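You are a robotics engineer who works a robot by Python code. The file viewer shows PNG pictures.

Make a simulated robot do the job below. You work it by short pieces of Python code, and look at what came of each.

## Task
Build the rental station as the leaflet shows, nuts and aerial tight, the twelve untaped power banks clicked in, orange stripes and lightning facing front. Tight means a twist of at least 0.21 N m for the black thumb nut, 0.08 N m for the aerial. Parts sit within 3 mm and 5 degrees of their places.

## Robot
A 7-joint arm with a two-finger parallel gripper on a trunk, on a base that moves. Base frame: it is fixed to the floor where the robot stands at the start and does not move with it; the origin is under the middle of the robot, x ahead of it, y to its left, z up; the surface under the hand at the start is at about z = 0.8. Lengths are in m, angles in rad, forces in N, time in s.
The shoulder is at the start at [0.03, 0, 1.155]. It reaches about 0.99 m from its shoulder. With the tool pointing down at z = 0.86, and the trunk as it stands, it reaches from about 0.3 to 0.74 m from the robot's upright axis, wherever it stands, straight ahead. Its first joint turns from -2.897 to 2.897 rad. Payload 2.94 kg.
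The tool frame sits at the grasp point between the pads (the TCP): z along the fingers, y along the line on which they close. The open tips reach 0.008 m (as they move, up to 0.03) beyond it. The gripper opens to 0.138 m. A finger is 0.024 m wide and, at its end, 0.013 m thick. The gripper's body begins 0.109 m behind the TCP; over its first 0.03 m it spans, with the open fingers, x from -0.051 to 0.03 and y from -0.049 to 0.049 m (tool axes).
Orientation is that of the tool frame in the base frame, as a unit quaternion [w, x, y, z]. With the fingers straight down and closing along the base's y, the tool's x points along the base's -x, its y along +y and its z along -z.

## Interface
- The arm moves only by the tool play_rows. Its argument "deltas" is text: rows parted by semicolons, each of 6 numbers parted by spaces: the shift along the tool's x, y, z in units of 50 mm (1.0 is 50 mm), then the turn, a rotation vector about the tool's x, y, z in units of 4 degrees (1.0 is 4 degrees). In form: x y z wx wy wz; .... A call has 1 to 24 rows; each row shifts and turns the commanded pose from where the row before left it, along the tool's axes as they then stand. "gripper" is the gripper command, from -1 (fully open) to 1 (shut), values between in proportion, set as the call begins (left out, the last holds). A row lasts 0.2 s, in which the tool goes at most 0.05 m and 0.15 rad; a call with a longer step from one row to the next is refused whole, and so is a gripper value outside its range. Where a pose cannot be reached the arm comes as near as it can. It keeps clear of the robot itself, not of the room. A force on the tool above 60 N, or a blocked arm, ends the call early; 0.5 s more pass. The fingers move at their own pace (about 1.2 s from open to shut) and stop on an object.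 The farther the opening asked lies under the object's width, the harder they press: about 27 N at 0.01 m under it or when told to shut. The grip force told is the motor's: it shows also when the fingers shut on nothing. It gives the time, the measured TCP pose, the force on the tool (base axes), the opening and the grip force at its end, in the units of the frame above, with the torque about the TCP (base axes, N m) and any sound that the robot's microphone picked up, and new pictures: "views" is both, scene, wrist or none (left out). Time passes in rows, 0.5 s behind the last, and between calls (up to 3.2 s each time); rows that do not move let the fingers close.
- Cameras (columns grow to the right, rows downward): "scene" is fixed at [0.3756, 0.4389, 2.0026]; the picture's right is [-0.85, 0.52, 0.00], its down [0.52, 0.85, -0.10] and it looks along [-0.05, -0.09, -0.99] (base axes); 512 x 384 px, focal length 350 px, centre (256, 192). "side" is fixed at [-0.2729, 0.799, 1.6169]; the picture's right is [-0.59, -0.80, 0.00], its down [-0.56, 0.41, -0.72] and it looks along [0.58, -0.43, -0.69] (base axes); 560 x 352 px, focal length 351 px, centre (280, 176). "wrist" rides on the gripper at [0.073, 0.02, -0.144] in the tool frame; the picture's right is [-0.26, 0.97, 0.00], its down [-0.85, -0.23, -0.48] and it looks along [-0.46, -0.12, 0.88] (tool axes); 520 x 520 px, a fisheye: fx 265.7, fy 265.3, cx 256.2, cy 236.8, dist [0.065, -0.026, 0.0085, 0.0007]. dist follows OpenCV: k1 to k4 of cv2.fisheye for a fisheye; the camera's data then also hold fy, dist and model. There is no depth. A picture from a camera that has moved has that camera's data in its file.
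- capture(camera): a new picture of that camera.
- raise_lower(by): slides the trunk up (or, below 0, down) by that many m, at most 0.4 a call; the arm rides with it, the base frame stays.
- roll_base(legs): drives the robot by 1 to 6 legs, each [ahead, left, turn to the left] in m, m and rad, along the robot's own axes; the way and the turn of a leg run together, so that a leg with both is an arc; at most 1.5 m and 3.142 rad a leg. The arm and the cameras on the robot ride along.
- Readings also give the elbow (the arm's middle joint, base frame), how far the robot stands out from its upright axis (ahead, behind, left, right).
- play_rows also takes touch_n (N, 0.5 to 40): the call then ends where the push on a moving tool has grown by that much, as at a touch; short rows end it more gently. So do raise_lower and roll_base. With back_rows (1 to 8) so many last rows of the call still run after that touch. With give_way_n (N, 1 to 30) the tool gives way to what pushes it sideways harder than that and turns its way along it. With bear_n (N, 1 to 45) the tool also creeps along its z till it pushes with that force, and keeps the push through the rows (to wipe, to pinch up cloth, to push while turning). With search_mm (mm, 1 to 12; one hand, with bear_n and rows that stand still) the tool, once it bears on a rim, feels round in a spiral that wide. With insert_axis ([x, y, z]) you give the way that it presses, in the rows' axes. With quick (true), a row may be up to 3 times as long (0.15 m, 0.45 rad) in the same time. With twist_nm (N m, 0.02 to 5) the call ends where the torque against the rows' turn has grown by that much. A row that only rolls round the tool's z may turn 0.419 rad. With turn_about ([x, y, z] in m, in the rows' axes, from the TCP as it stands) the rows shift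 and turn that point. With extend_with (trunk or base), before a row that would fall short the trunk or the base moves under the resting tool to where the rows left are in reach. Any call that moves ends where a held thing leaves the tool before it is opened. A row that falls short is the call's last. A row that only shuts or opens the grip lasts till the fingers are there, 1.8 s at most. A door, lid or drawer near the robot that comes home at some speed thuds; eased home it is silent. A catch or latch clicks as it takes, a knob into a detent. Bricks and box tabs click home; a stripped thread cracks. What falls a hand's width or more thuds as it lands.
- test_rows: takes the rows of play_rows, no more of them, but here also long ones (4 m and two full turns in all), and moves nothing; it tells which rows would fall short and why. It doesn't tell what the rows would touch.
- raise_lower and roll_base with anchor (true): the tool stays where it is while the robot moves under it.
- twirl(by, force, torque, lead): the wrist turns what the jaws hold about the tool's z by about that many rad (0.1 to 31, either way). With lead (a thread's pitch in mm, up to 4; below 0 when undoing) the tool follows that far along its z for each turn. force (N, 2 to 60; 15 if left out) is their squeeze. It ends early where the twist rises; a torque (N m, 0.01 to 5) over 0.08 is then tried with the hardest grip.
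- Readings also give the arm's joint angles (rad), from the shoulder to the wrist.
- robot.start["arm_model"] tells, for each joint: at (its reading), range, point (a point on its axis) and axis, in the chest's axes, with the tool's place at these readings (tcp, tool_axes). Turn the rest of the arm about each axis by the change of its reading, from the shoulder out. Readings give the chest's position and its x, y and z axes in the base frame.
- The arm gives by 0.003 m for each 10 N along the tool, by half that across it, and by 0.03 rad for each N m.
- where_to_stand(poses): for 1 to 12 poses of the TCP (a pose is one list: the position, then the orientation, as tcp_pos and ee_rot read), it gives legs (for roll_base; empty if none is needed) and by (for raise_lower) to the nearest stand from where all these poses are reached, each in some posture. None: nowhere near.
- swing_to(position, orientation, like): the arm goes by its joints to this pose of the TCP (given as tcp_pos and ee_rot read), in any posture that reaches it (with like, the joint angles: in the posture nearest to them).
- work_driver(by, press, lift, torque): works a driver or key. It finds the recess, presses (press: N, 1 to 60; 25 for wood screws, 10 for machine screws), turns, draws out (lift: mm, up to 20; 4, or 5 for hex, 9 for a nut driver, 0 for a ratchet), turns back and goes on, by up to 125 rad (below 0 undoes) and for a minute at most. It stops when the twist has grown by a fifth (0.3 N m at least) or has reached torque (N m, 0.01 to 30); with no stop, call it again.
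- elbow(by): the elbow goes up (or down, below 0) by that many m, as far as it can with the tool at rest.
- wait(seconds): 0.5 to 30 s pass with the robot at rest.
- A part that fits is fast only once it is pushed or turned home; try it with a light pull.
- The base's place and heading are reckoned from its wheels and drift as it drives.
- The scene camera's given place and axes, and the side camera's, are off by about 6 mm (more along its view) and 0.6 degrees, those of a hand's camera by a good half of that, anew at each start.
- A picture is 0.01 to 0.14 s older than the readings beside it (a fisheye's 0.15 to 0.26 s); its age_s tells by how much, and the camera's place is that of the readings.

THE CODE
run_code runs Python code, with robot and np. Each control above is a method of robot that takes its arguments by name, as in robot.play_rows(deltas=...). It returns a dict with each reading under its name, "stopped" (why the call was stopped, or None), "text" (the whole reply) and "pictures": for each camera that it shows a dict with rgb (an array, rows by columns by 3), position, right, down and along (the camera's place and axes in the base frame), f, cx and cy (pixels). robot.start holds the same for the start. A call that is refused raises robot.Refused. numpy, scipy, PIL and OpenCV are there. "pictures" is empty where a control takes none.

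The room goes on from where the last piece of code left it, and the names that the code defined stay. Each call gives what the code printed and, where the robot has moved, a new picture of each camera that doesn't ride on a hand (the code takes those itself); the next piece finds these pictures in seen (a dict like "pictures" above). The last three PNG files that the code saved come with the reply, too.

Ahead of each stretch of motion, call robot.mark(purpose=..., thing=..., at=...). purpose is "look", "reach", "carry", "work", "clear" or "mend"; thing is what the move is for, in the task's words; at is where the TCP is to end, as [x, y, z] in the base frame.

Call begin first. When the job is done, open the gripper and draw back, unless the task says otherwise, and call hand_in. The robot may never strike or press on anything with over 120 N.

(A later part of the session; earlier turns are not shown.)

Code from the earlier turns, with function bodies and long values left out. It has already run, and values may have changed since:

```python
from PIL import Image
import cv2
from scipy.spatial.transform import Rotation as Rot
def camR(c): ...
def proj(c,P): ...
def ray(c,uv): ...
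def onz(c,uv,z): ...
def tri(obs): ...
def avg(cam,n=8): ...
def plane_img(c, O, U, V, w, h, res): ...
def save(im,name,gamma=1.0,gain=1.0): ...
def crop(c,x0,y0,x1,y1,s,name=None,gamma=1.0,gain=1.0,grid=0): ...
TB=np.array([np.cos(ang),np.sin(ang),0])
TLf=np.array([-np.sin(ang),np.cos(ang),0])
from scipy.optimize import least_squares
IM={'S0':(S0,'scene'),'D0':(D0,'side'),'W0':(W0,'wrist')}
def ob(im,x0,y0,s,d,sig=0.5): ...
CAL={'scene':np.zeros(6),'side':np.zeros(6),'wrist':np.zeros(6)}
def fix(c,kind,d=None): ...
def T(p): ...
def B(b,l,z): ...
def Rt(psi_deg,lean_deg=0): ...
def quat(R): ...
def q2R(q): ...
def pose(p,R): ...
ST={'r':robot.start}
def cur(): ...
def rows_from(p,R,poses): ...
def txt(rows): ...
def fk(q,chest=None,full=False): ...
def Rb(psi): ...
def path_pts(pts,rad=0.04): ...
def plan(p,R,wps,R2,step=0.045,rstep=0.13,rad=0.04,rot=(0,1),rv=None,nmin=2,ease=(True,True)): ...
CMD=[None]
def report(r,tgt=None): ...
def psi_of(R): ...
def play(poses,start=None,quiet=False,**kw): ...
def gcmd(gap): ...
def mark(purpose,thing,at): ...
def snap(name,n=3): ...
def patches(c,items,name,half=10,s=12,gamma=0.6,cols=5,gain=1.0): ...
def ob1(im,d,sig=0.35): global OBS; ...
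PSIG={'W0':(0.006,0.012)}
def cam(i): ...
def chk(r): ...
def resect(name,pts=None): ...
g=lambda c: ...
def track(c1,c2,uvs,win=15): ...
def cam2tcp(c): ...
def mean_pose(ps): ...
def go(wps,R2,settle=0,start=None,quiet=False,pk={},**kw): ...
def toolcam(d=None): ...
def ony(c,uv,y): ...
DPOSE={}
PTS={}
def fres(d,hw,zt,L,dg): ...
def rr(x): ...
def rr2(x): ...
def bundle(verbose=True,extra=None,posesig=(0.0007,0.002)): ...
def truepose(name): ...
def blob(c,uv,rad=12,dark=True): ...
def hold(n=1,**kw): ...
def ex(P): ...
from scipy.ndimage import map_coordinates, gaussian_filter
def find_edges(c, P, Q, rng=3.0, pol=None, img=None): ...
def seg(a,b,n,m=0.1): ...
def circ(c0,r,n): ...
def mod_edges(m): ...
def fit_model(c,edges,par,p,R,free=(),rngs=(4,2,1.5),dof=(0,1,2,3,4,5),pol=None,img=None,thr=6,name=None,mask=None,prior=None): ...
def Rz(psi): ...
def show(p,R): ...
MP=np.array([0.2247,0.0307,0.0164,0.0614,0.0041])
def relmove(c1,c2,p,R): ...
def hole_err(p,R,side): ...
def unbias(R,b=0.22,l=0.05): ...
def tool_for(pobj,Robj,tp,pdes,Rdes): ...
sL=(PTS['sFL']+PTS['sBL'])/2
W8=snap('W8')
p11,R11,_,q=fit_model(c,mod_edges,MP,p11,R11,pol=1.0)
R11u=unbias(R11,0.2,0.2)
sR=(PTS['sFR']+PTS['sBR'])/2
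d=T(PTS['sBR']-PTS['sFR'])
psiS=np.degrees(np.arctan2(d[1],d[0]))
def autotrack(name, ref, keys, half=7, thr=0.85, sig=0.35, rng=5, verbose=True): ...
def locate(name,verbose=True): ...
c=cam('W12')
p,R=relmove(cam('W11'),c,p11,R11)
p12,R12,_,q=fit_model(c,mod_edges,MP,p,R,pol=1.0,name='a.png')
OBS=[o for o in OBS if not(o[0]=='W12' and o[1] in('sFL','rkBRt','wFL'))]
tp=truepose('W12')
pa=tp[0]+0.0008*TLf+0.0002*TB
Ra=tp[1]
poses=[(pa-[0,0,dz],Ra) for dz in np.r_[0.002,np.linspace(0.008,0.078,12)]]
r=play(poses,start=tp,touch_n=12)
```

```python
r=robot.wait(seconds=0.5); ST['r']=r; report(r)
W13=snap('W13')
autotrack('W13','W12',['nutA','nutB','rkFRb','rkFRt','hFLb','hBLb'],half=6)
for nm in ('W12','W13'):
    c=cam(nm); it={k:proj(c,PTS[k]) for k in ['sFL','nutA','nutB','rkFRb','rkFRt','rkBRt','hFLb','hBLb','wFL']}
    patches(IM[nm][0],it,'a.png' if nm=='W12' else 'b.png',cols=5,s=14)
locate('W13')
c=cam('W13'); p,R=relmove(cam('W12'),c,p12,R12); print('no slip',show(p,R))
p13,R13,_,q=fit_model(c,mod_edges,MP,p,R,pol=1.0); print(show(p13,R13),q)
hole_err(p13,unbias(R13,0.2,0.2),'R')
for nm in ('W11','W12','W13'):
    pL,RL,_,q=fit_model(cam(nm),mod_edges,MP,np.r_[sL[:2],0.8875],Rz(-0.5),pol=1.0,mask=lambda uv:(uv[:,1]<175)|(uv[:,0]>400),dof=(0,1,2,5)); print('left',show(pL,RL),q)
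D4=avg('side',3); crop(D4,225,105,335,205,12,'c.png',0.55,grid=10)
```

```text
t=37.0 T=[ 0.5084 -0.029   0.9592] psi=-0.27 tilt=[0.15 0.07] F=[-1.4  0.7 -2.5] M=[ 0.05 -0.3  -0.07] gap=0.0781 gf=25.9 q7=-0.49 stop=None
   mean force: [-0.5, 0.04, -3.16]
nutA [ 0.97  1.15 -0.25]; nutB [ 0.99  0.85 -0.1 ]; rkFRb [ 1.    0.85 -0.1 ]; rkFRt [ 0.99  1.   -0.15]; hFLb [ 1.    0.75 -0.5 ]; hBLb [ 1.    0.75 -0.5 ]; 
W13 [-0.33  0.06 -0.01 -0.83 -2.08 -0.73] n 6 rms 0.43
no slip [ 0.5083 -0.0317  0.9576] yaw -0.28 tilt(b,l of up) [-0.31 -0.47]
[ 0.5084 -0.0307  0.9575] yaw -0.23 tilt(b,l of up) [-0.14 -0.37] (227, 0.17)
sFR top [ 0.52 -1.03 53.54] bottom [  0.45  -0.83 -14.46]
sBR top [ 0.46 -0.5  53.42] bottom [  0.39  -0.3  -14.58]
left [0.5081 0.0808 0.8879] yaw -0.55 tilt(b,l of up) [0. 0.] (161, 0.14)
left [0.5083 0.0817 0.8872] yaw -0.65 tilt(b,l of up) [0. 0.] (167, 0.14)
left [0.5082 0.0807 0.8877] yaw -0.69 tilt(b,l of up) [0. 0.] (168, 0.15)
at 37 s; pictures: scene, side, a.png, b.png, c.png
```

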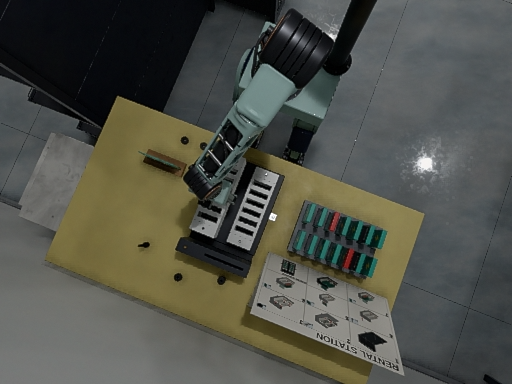

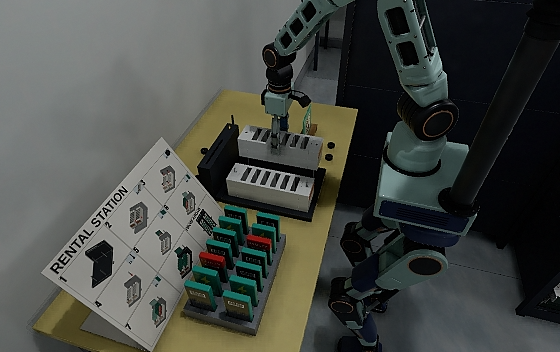

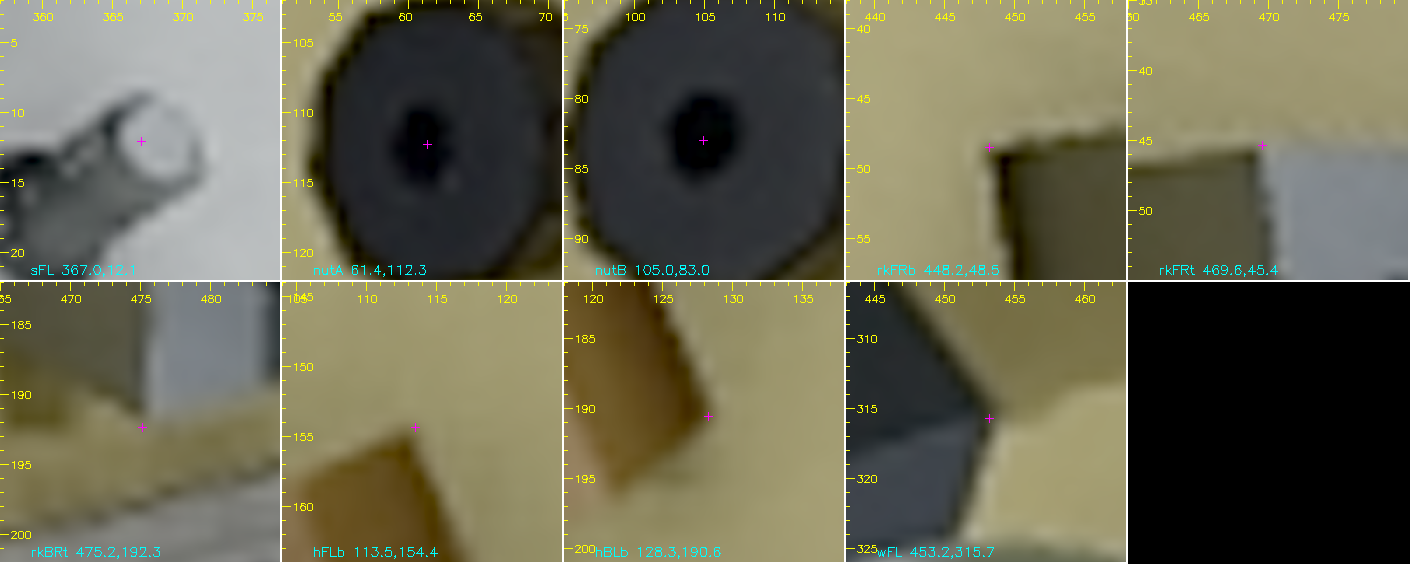

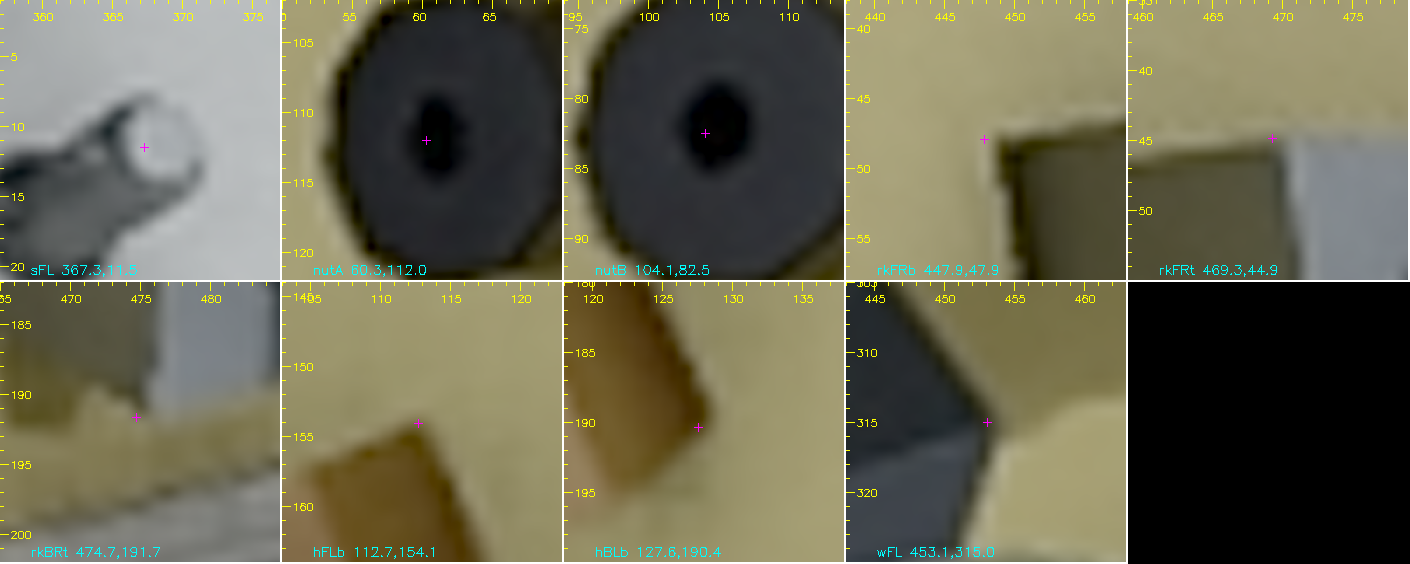

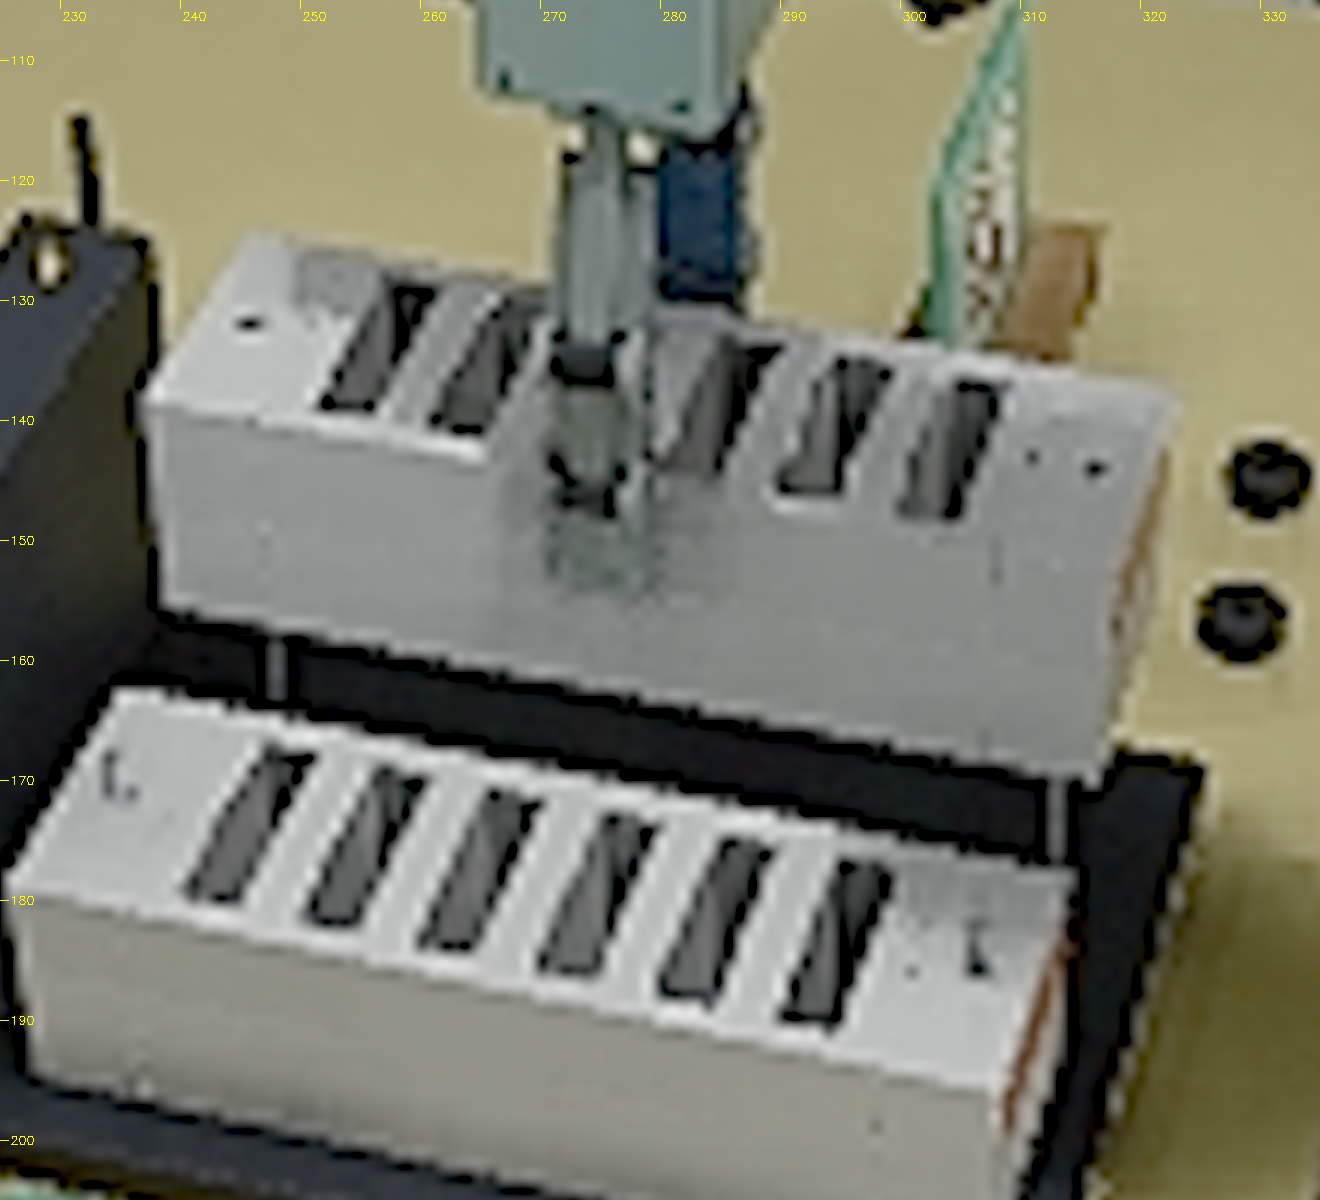

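```python
tp=truepose('W13')
pa=tp[0]+0.0010*TLf-0.0004*TB; Ra=Rot.from_rotvec([0,0,np.radians(-0.12)]).as_matrix()@tp[1]
poses=[(tp[0]+[0,0,0.002]+0.0005*TLf,Ra),(pa+[0,0,0.002],Ra)]+[(pa-[0,0,dz],Ra) for dz in np.r_[0.002,np.linspace(0.008,0.078,12)]]
mark('mend','second slot module',np.r_[pa[:2],0.888])
r=play(poses,start=tp,touch_n=9)
```

```text
t=38.4 T=[ 0.5103 -0.03    0.9589] psi=-0.27 tilt=[-0.04 -0.11] F=[-0.3 -0.1 -5.5] M=[-0.02  0.03 -0.01] gap=0.0781 gf=26.7 q7=-0.49 stop=stopped in row 5: the force on the tool changed by as much as was asked; the commanded pose now lies on the row's line, as far along as the tool got
   err mm [ 0.86 -0.24 77.96] deg [-0.04  0.17 -0.03]
   joints allow a turn about the tool's z of: [4.189, -3.84] | stopped in row 5: the force on the tool changed by as much as was asked; the commanded pose now lies on the row's line, as far along as the tool got
at 38 s; pictures: scene, side
```

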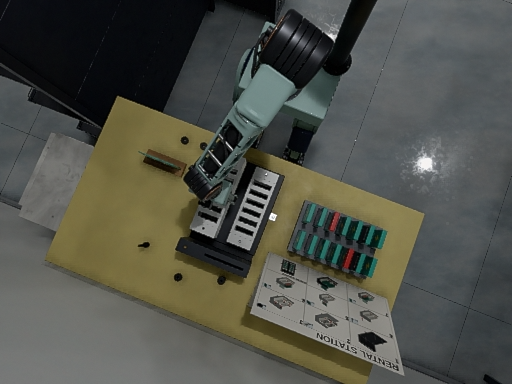

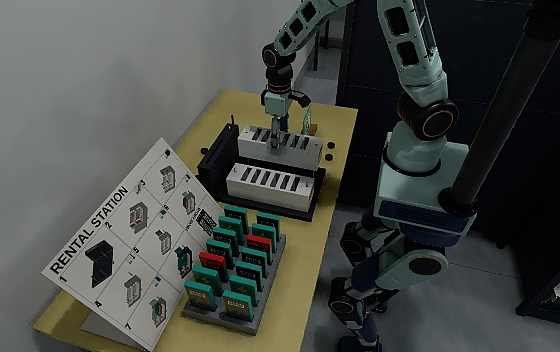

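```python
r=robot.wait(seconds=0.5); ST['r']=r; report(r)
W14=snap('W14',6)
autotrack('W14','W12',['nutA','nutB','rkFRb','rkFRt','hFLb','hBLb'],half=6)
locate('W14')
c=cam('W14'); p,R=relmove(cam('W12'),c,p12,R12); print('no slip',show(p,R))
p14,R14,_,q=fit_model(c,mod_edges,MP,p,R,pol=1.0); print(show(p14,R14),q)
hole_err(p14,unbias(R14,0.2,0.2),'R')
for nm,(pp,RR) in dict(W11=(p11,R11),W12=(p12,R12),W13=(p13,R13),W14=(p14,R14)).items():
    pL,RL,_,q=fit_model(cam(nm),mod_edges,MP,np.r_[sL[:2],0.8875],Rz(-0.5),pol=1.0,mask=lambda uv:(uv[:,1]<175)|(uv[:,0]>400),dof=(0,1,2,5)); print(nm,'left',show(pL,RL),q,'rel',T(pp-pL))
a=np.hstack([crop(IM[n][0],170,5,215,45,10,gamma=0.45) for n in ('W7','W11','W14')]); Image.fromarray(a).save('a.png')
crop(W8,0,90,100,135,14,'b.png',0.6,grid=10)
crop(W14,335,0,385,35,20,'c.png',0.8,grid=10)
```

```text
t=38.9 T=[ 0.51   -0.0301  0.9591] psi=-0.27 tilt=[-0.04 -0.11] F=[ 0.3 -0.7 -4.8] M=[-0.01 -0.02  0.  ] gap=0.0781 gf=26.6 q7=-0.49 stop=None
   mean force: [0.25, -0.03, -5.18]
nutA [0.98 0.1  0.5 ]; nutB [ 0.99 -0.35  0.5 ]; rkFRb [ 1.   -0.5  -0.15]; rkFRt [ 0.99 -0.4  -0.25]; hFLb [ 1.   -0.15  0.25]; hBLb [ 1.   -0.1   0.15]; 
W14 [ 0.22 -0.07 -0.19 -0.07 -0.27  1.27] n 6 rms 0.39
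no slip [ 0.5081 -0.031   0.9571] yaw -0.26 tilt(b,l of up) [-0.15 -0.42]
[ 0.508  -0.0301  0.957 ] yaw -0.23 tilt(b,l of up) [-0.4  -0.29] (224, 0.19)
sFR top [ 0.15 -0.39 52.52] bottom [  0.39  -0.29 -15.48]
sBR top [ 0.09  0.14 53.41] bottom [  0.33   0.24 -14.59]
W11 left [0.5081 0.0808 0.8879] yaw -0.55 tilt(b,l of up) [0. 0.] (161, 0.14) rel [-0.001  -0.1102  0.099 ]
W12 left [0.5083 0.0817 0.8872] yaw -0.65 tilt(b,l of up) [0. 0.] (167, 0.14) rel [-0.0002 -0.1124  0.0706]
W13 left [0.5082 0.0807 0.8877] yaw -0.69 tilt(b,l of up) [0. 0.] (168, 0.15) rel [ 0.0002 -0.1114  0.0698]
W14 left [0.5082 0.0808 0.8875] yaw -0.61 tilt(b,l of up) [0. 0.] (166, 0.15) rel [-0.0001 -0.1108  0.0695]
at 39 s; pictures: scene, side, a.png, b.png, c.png
```

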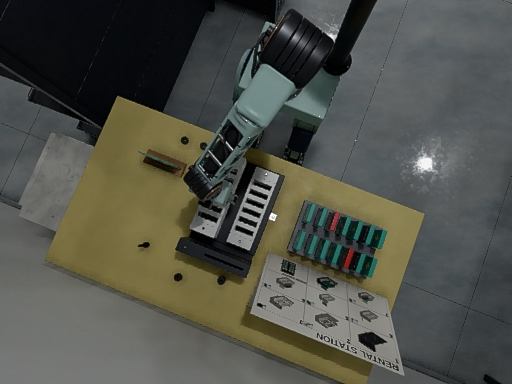

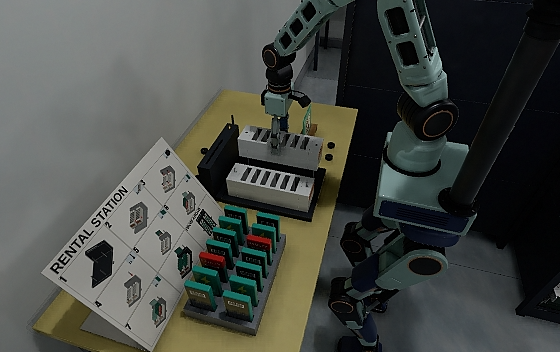

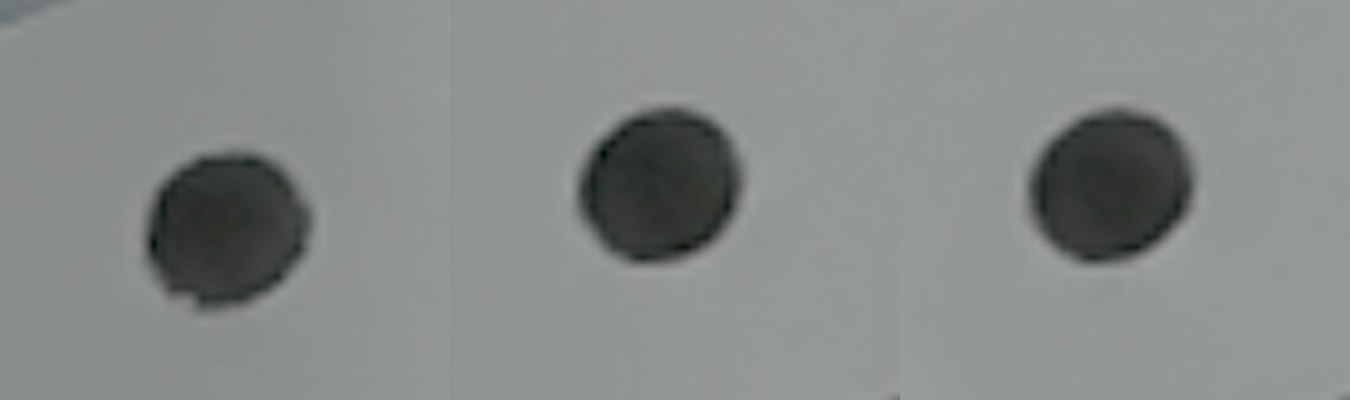

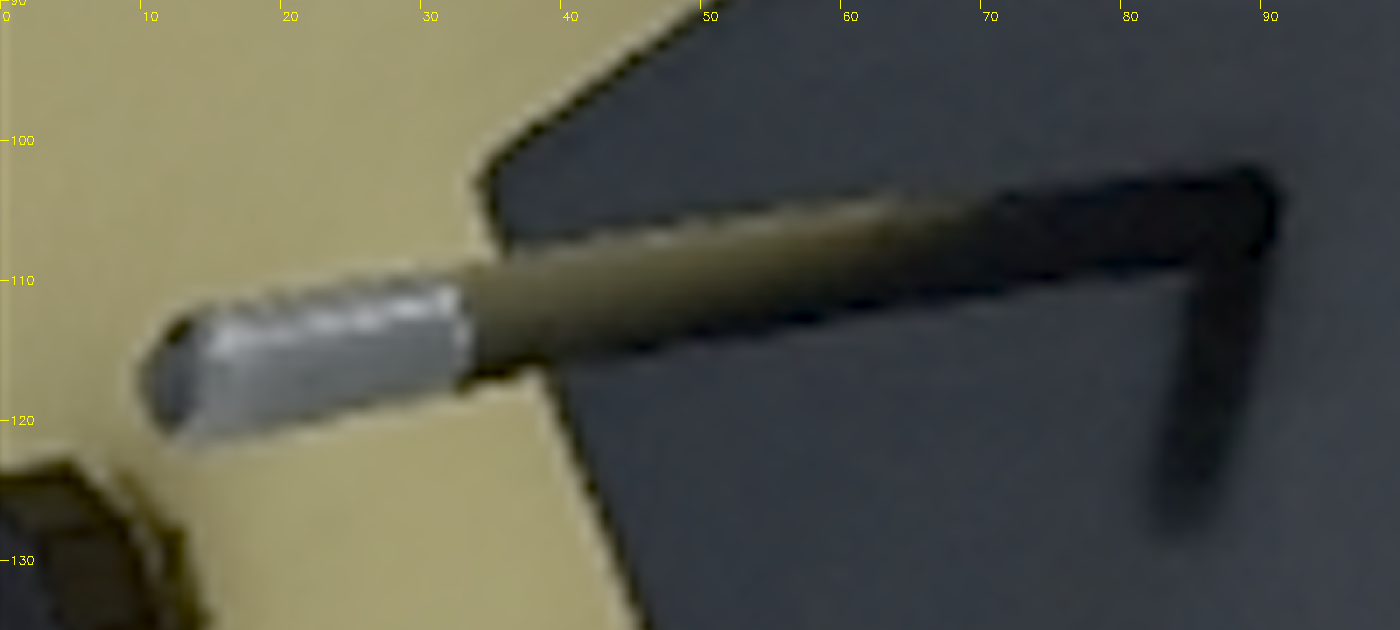

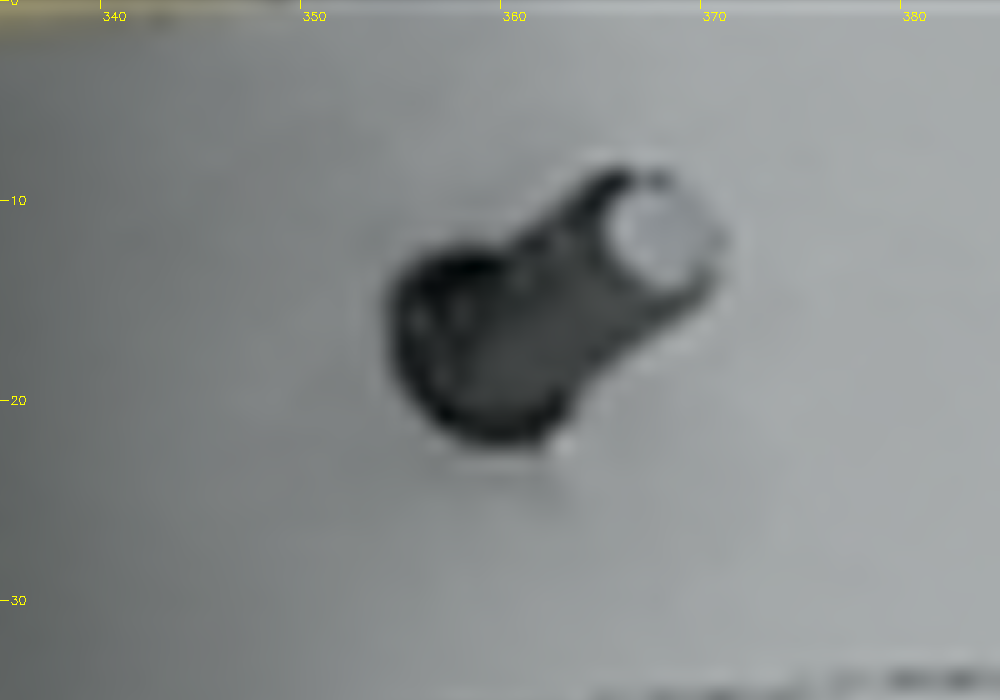

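```python
def line_on_z(nm,b0,l0,b1,l1,z,n=40,rng=4,pol=None):
    c=cam(nm); P,Q=seg(B(b0,l0,z),B(b1,l1,z),n,0.02)
    uv,nn,st=find_edges(c,P,Q,rng,None if pol is None else np.ones(n)*pol); ok=st>15
    X=np.array([T(x) for x in onz(c,uv[ok],z)])
    a,bb=(0,1) if abs(b1-b0)>abs(l1-l0) else (1,0)
    s=least_squares(lambda k:(X[:,bb]-k[0]-k[1]*(X[:,a]-X[:,a].mean()))*1000,[X[:,bb].mean(),0],loss='cauchy',f_scale=0.2)
    print(nm,'n',ok.sum(),'at %.4f: %.4f yaw %.2f mad %.2f'%(X[:,a].mean(),s.x[0],np.degrees(s.x[1])*(1 if a==0 else -1),np.median(np.abs(s.fun))))
print('right edge')
line_on_z('W3',0.37,-0.0865,0.64,-0.088,0.819); line_on_z('W7',0.37,-0.0865,0.56,-0.088,0.819); line_on_z('W8',0.38,-0.0865,0.56,-0.088,0.819)
print('left edge')
line_on_z('W3',0.37,0.140,0.64,0.139,0.819); line_on_z('W8',0.39,0.140,0.5,0.139,0.819)
print('front edge')
line_on_z('W3',0.366,-0.08,0.366,0.135,0.819)
print('wall back'); line_on_z('W3',0.712,-0.085,0.712,0.135,0.938)
for k in ['bFL','bFR','wFL','wFR','wBL','wBR','slotL','slotR','brass','sFL','sBL','sFR','sBR']: print(k,T(PTS[k]),[(i,np.round(proj(cam(i),PTS[k])-uv,1).tolist()) for i,kk,uv,_ in OBS if kk==k and i[0]=='W'])
c=cam('W8'); print('feet',T(onz(c,(88.3,104.6),0.819)),T(onz(c,(185,311.3),0.819)))
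```

```text
right edge
W3 n 40 at 0.5050: -0.0878 yaw -0.26 mad 0.05
W7 n 40 at 0.4650: -0.0867 yaw -0.34 mad 0.05
W8 n 36 at 0.4665: -0.0865 yaw -0.24 mad 0.06
left edge
W3 n 40 at 0.5050: 0.1393 yaw -0.37 mad 0.10
W8 n 40 at 0.4450: 0.1397 yaw -0.29 mad 0.04
front edge
W3 n 35 at 0.0330: 0.3647 yaw -0.24 mad 0.07
wall back
W3 n 40 at 0.0250: 0.7118 yaw -0.21 mad 0.12
bFL [0.3653 0.1407 0.8162] [('W0', [-0.0, 0.1]), ('W1', [-0.4, 0.4]), ('W3', [0.2, -0.1])]
bFR [ 0.364  -0.0867  0.8164] [('W0', [-0.4, 0.1]), ('W1', [-0.0, -0.1]), ('W3', [-0.2, 0.1]), ('W7', [0.3, 0.1]), ('W8', [0.2, -0.0])]
wFL [0.6726 0.1388 0.9378] [('W0', [-0.0, 0.5]), ('W1', [0.0, 0.1]), ('W3', [0.1, -0.2]), ('W11', [-0.0, 0.0])]
wFR [ 0.672  -0.088   0.9379] [('W0', [-0.5, -0.6]), ('W1', [-0.3, -0.4]), ('W3', [0.2, 0.4])]
wBL [0.712 0.139 0.938] [('W0', [0.4, 0.1]), ('W1', [0.1, -0.3]), ('W3', [-0.1, -0.0])]
wBR [ 0.7112 -0.0896  0.9379] [('W0', [-0.2, -0.1]), ('W3', [0.1, -0.0])]
slotL [0.6933 0.1215 0.9379] [('W0', [-0.3, 0.5]), ('W1', [0.2, 0.1]), ('W3', [-0.1, -0.2]), ('W11', [0.2, 0.1])]
slotR [ 0.6926 -0.002   0.9379] [('W0', [0.0, -0.2]), ('W1', [0.6, 0.1]), ('W3', [-0.1, 0.0]), ('W7', [0.0, -0.1])]
brass [ 0.6929 -0.0632  0.9462] [('W0', [0.3, 0.1]), ('W1', [-0.3, -0.3]), ('W3', [-0.1, -0.2]), ('W7', [0.1, 0.2])]
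sFL [0.3963 0.0822 0.9041] [('W0', [0.2, -0.5]), ('W3', [-0.0, 0.5]), ('W8', [-0.1, -0.3]), ('W11', [0.0, 0.3])]
sBL [0.621  0.0808 0.9041] [('W0', [0.2, -0.4]), ('W1', [-0.2, 0.5]), ('W3', [-0.1, -0.3])]
sFR [ 0.3955 -0.0292  0.9041] [('W0', [0.1, -0.6]), ('W7', [-0.3, -0.2]), ('W3', [0.0, -0.4]), ('W8', [0.2, 0.4])]
sBR [ 0.6203 -0.0307  0.904 ] [('W0', [-0.2, -0.6]), ('W1', [-0.2, -0.1]), ('W7', [0.1, 0.5]), ('W3', [-0.2, 0.1])]
feet [ 0.3947 -0.0297  0.819 ] [ 0.6211 -0.0316  0.819 ]
at 39 s; pictures: none, as the robot has not moved
```

```python
mark('work','second slot module',np.r_[cur()[0][:2],0.888])
r=robot.play_rows(deltas='0 0 0 0 0 0;0 0 0 0 0 0;0 0 0 0 0 0',bear_n=6,search_mm=2.5); ST['r']=r; report(r)
```

```text
t=62.2 T=[ 0.5103 -0.0292  0.8891] psi=0.82 tilt=[-0.29 -0.15] F=[-0.1  0.7 -4.7] M=[-0.08 -0.07 -0.12] gap=0.0781 gf=27.4 q7=-0.59 stop=stopped in row 3: it sank and bears again, or is held from two sides; the commanded pose is now the measured one
   mean force: [-0.24, 0.54, -1.78] | joints allow a turn about the tool's z of: [4.189, -3.84] | the tool went since the first touch: [-0.0006, -0.0004, -0.0002] | stopped in row 3: it sank and bears again, or is held from two sides; the commanded pose is now the measured one
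at 62 s; pictures: scene, side
```

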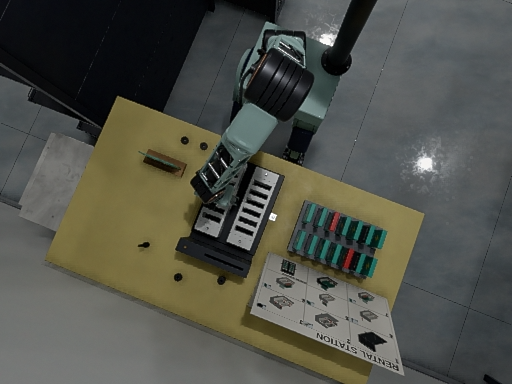

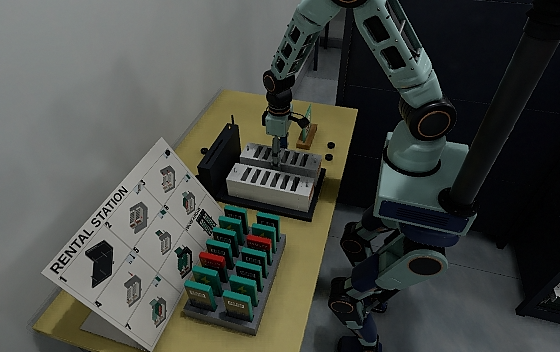

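```python
W15=snap('W15')
c=cam('W15'); p,R=relmove(cam('W14'),c,p14,R14); print('no slip',show(p,R))
p15,R15,_,q=fit_model(c,mod_edges,MP,p,R,pol=1.0,name='a.png'); print(show(p15,R15),q)
pL,RL,_,q=fit_model(c,mod_edges,MP,np.r_[sL[:2],0.8875],Rz(-0.5),pol=1.0,rngs=(6,3,1.5),mask=lambda uv:(uv[:,1]<175)|(uv[:,0]>400),dof=(0,1,2,5)); print('left',show(pL,RL),q)
it={k:proj(c,PTS[k]) for k in ['sFR','nutA','nutB','hFLb','hBLb']}
patches(W15,it,'b.png',cols=5,s=14)
print(ST['r']['text'])
```

```text
no slip [ 0.5072 -0.0293  0.8869] yaw 0.73 tilt(b,l of up) [-0.03 -0.12]
[ 0.5072 -0.0292  0.8872] yaw 0.04 tilt(b,l of up) [-0.11  0.27] (213, 0.18)
left [0.5075 0.0815 0.8866] yaw -0.15 tilt(b,l of up) [0. 0.] (182, 0.14)
time_s: 62.2
tcp_pos: [0.4246, 0.2845, 0.8891]
ee_rot: [-0.002, -0.325, 0.946, -0.002]
wrist_force: [-0.5, 0.5, -4.7]
mean force: [-0.24, 0.54, -1.78]
wrist_torque: [-0.02, -0.1, -0.12]
finger_gap: 0.0781
gripper_force: 27.4
joint angles: [-0.328, 0.541, -0.503, 2.192, 0.508, 0.527, -0.595]
elbow: [0.2233, 0.2584, 1.4497]
joints allow a turn about the tool's z of: [4.189, -3.84]
the tool went since the first touch: [-0.0006, -0.0004, -0.0002]
trunk travel left (down, up): [-0.376, 0.078]
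robot x, y, heading: [0.0677, 0.0778, 0.63]
stands out: [0.467, 0.283, 0.283, 0.283]
chest position: [0.0663, 0.0757, 1.1566]
chest axes: [[0.8079, 0.5893, -0.0004], [-0.5893, 0.8079, -0.0002], [0.0002, 0.0004, 1.0]]
stopped in row 3: it sank and bears again, or is held from two sides; the commanded pose is now the measured one
at 62 s; pictures: a.png, b.png
```

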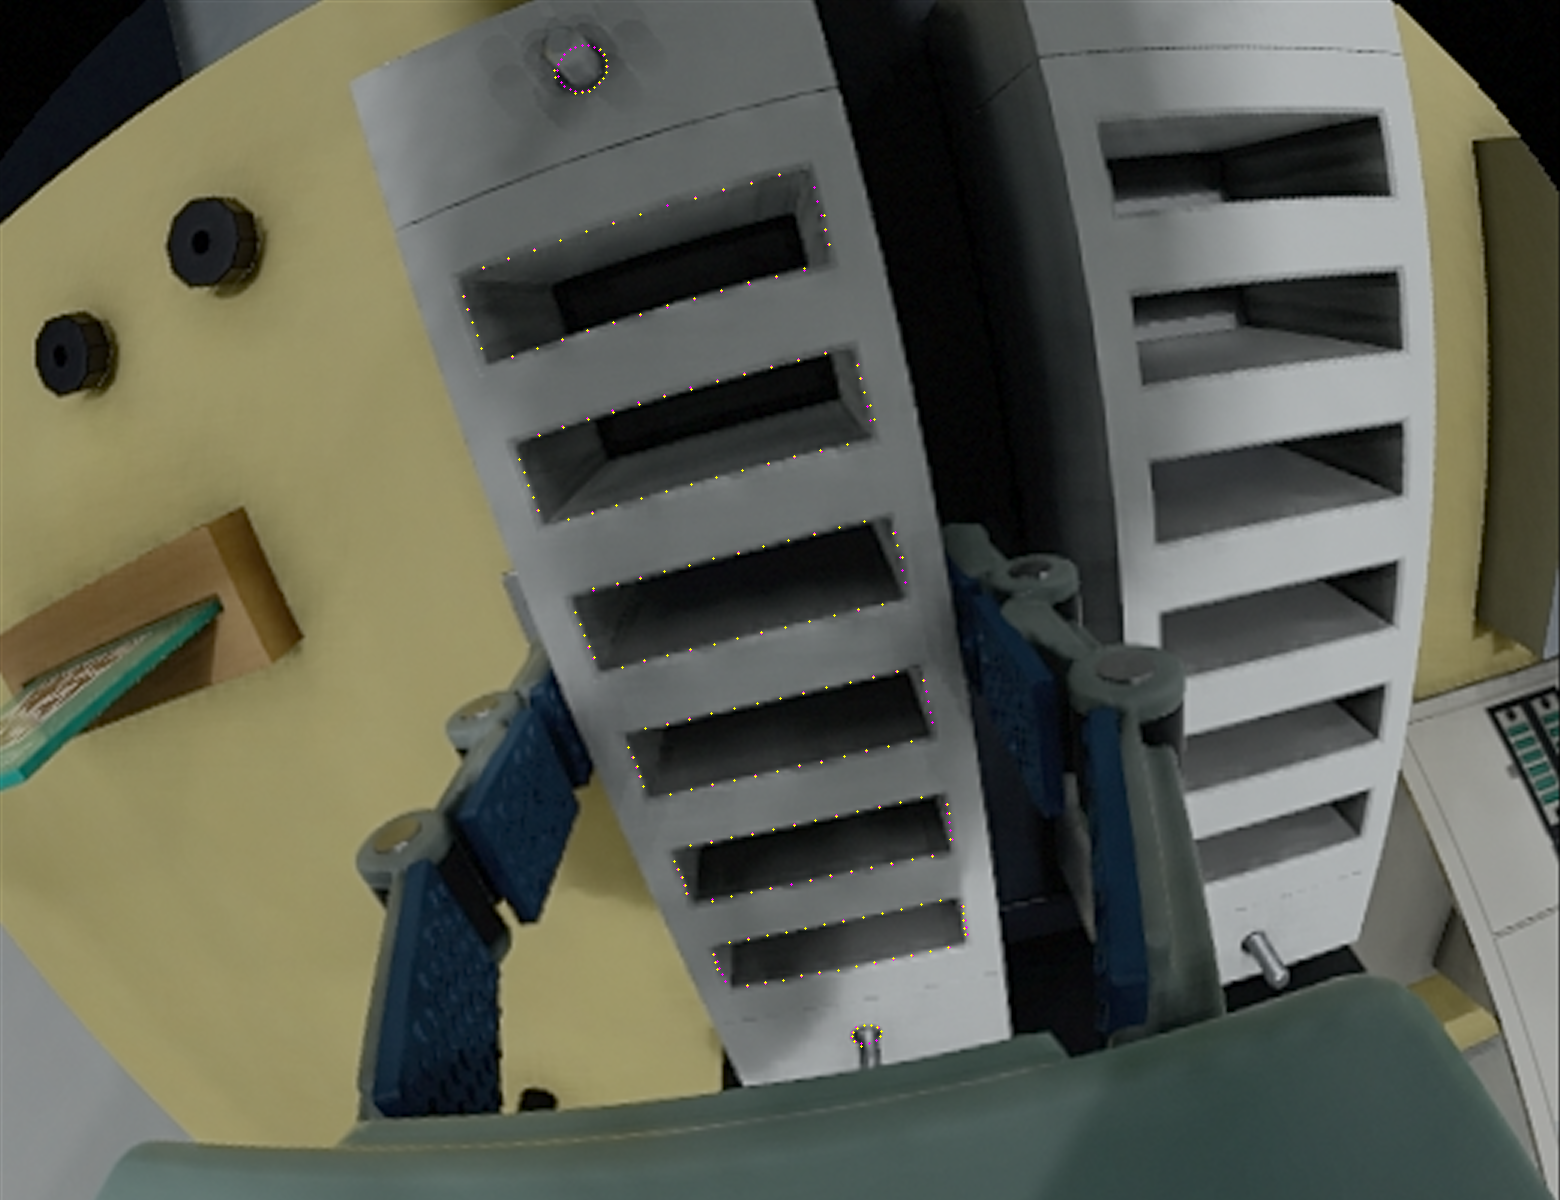

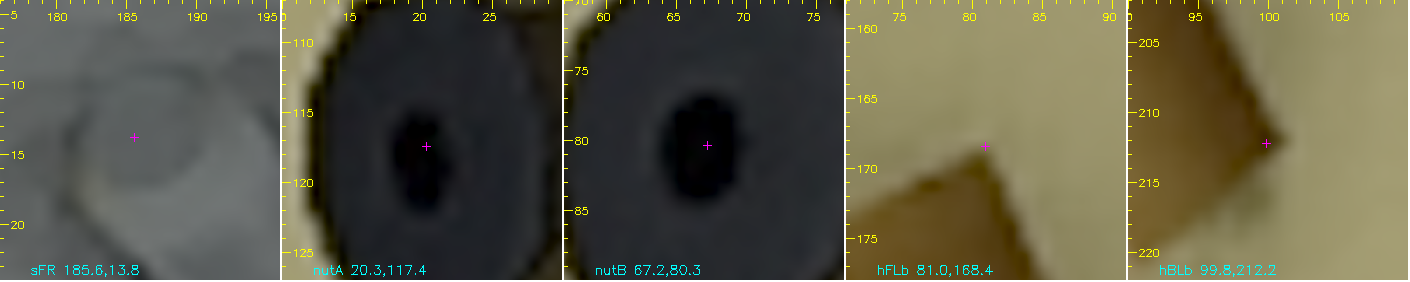

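```python
c=cam('W15')
print('nut dia',np.linalg.norm(onz(c,(201/3,197/3),0.8125)-onz(c,(201/3,288/3),0.8125)),np.linalg.norm(onz(c,(167/3,243/3),0.8125)-onz(c,(238/3,240/3),0.8125)))
def est(c=None):
    ps=[cur()]+([cam2tcp(c)] if c is not None else []); return mean_pose(ps)
CMD[0]=est(W15); p0=CMD[0][0]
mark('clear','second slot module',p0+[0,0,0.07])
r=hold(1,gripper=gcmd(0.090),quiet=True)
nb=PTS['nutB']; hov=np.r_[nb[:2],0.885]
mark('reach','first thumb nut',np.r_[nb[:2],0.833])
r=go([np.r_[p0[:2],0.975],np.r_[hov[:2],0.975],hov],Rt(0),settle=2,pk=dict(rad=[0.045,0.05],step=0.04))
W16=snap('W16')
crop(W16,0,0,520,400,2.5,'a.png',0.7,grid=20)
```

```text
nut dia 0.027086832580530098 0.02705218715597745
t=65.4 T=[ 0.3657 -0.1601  0.8847] psi=0.35 tilt=[ 0.07 -0.14] F=[-0.4  0.1 -0.3] M=[ 0.01  0.   -0.02] gap=0.0897 gf=0.1 q7=-1.24 stop=None
   err mm [-1.44 -0.98 -0.3 ] deg [-0.15 -0.07  0.35]
   mean force: [0.14, -0.31, -0.16] | joints allow a turn about the tool's z of: [4.887, -3.491]
at 65 s; pictures: scene, side, a.png
```

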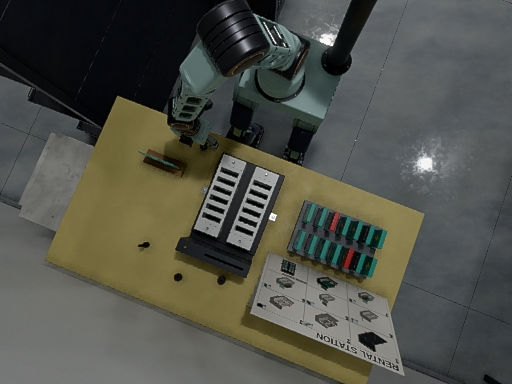

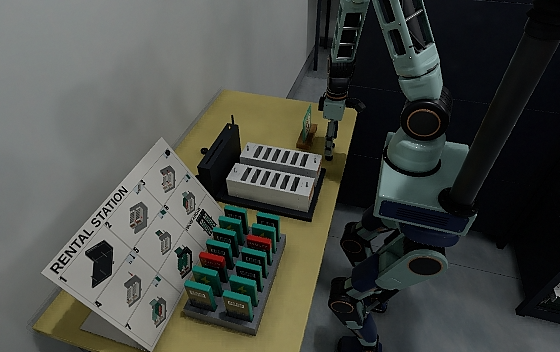

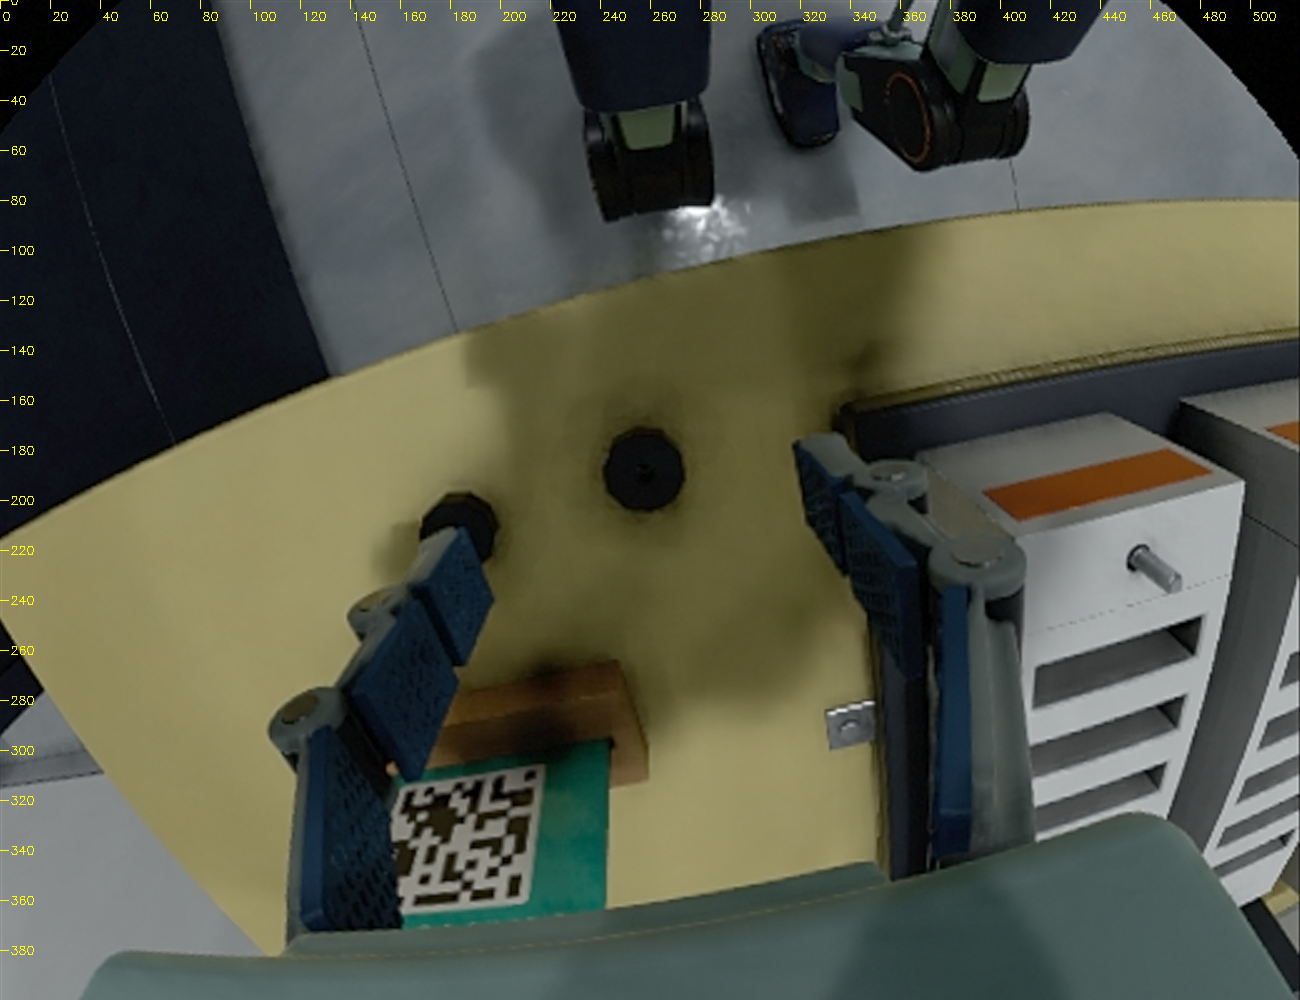

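```python
c=cam('W16')
def topview(c,P,half=0.022,res=0.0001,gamma=0.45,gain=1.0):
    t=T(P); im=plane_img(c,B(t[0]+half,t[1]+half,P[2]),-TLf,-TB,2*half,2*half,res)
    o=(np.clip(im*gain/255,0,1)**gamma*255).astype(np.uint8).copy(); n=o.shape[0]//2
    cv2.drawMarker(o,(n,n),(255,0,255),cv2.MARKER_CROSS,11,1)
    for k in range(-20,21,5):
        q=int(n+k*0.001/res); cv2.line(o,(q,0),(q,6),(255,255,0),1); cv2.line(o,(0,q),(6,q),(255,255,0),1)
    return o
Image.fromarray(np.hstack([topview(c,PTS['nutB'],gain=2),topview(cam('W15'),PTS['nutB'],gain=2),topview(cam('W15'),PTS['nutA'],gain=2)])).save('a.png')
it={k:proj(c,PTS[k]) for k in ['sFR','nutB','hFLb','bFR']}
patches(W16,it,'b.png',cols=4,s=16,gamma=0.4)
```

```text
at 65 s; pictures: a.png, b.png
```

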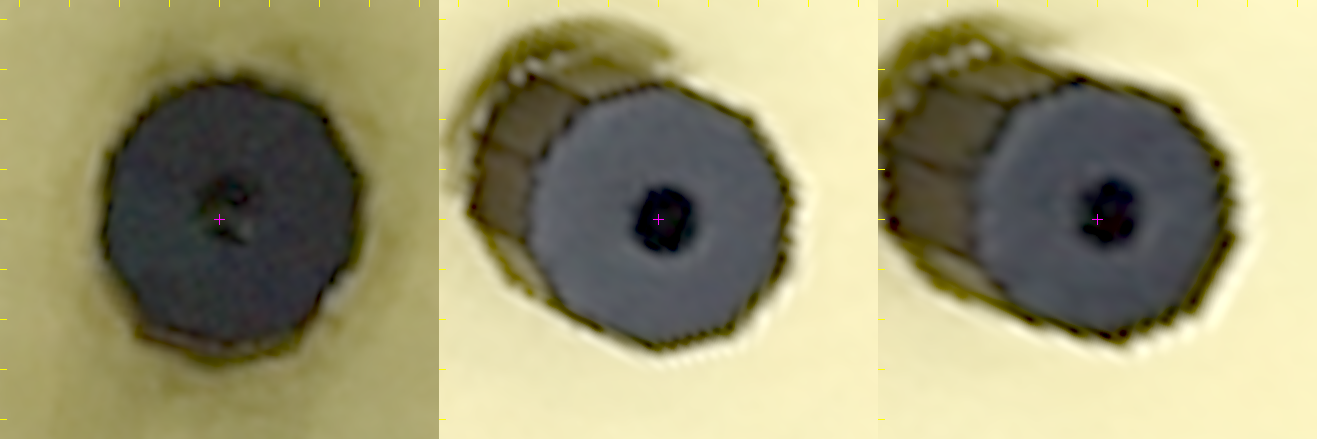

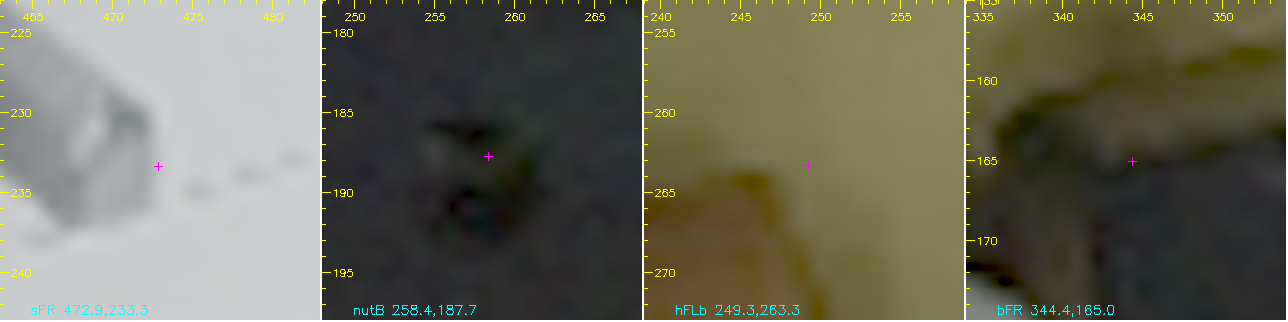

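```python
ob1('W16',dict(sFR=(470.4,233.4),nutB=(257.6,189.1),hFLb=(247.0,263.6)),0.4)
ob1('W15',dict(nutA=(19.9,118.4),nutB=(66.7,80.4),hFLb=(81.0,168.6),hBLb=(100.8,212.0),sFR=(186.0,13.0),sBL=(427.0,326.8)),0.4)
PSIG['W15']=(0.001,0.005)
bundle(['sFL','sBL','sFR','sBR','nutA','nutB','aertop'],extra=ex)
tp=truepose('W16'); print(T(tp[0]),psi_of(tp[1]),np.degrees(T(tp[1][:,2])[:2]))
nb=onz(cam('W16'),(257.6,189.1),PTS['nutB'][2]); print(T(nb))
CMD[0]=tp
gp=np.r_[nb[:2],0.8335]
mark('reach','first thumb nut',gp)
r=go([gp+[0,0,0.03],gp],Rt(0),settle=2,pk=dict(rad=0.01,step=0.015),gripper=gcmd(0.040))
W17=snap('W17')
crop(W17,130,100,400,330,5,'a.png',0.5,grid=20)
```

```text
wrist [ 1.7157  3.5005  9.1224 -5.034  -2.1683  2.0992] [0.2836 0.7288 1.519  1.5987 1.3766 1.3395] cost 85.34391359233808 397
  W0 [ 2.27  0.09 -1.3  -2.45 -0.32 -0.23]
  W1 [-3.59  6.7   0.3   1.32 -7.   17.88]
  W3 [ 0.45 -0.09 -0.34  0.02 -0.07 -2.38]
  W4 [-0.1  -0.01  0.01  0.37 -0.02  0.11]
  W5 [-0.39 -0.47  0.2   1.3  -1.32  0.4 ]
  W7 [-0.08 -0.11 -0.15 -1.42  1.53 -0.4 ]
  W8 [-0.05  0.19 -0.21 -0.4   0.7  -0.68]
  W9 [ 0.13  0.73  0.27 -0.02  0.21  0.45]
  W11 [ 0.23 -0.23  0.3  -0.54 -0.35  0.76]
  W12 [-0.17  0.18  0.56 -1.33 -0.17 -0.36]
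  W13 [-0.4   0.05 -0.   -0.62 -2.01 -1.04]
  W14 [ 0.16 -0.09 -0.18  0.14 -0.21  0.97]
  W15 [-0.84  0.32 -0.   -2.83 -0.38  6.87]
  W16 [ 0.65 -0.3  -0.43  1.22  1.68  0.41]
aertop [ 0.7509 -0.2129  0.8809] [1.  0.6 1.8] []
nutA [ 0.3718 -0.2283  0.8134] [0.6 0.8 1.8] [('D0', [0.1, -0.8])]
nutB [ 0.3673 -0.1589  0.8135] [0.6 0.6 1.8] [('W0', [-0.3, 0.8])]
sBL [0.6212 0.081  0.9036] [0.6 0.5 1.7] []
sBR [ 0.6205 -0.0307  0.9035] [0.6 0.5 1.7] []
sFL [0.3961 0.0823 0.9036] [0.5 0.5 1.7] []
sFR [ 0.3954 -0.0294  0.9035] [0.5 0.4 1.7] []
[ 0.3658 -0.161   0.8847] 0.39380282571494263 [-0.1713  0.0523]
[ 0.3675 -0.1588  0.8135]
t=67.1 T=[ 0.3686 -0.1577  0.8325] psi=-0.27 tilt=[0.29 0.14] F=[-0.5  0.5  0.4] M=[ 0.02 -0.01  0.02] gap=0.0399 gf=0.1 q7=-1.42 stop=None
   err mm [ 1.06  1.12 -1.  ] deg [ 0.14 -0.29 -0.27]
   mean force: [0.29, -0.36, -0.09] | joints allow a turn about the tool's z of: [4.887, -3.491]
at 67 s; pictures: scene, side, a.png
```

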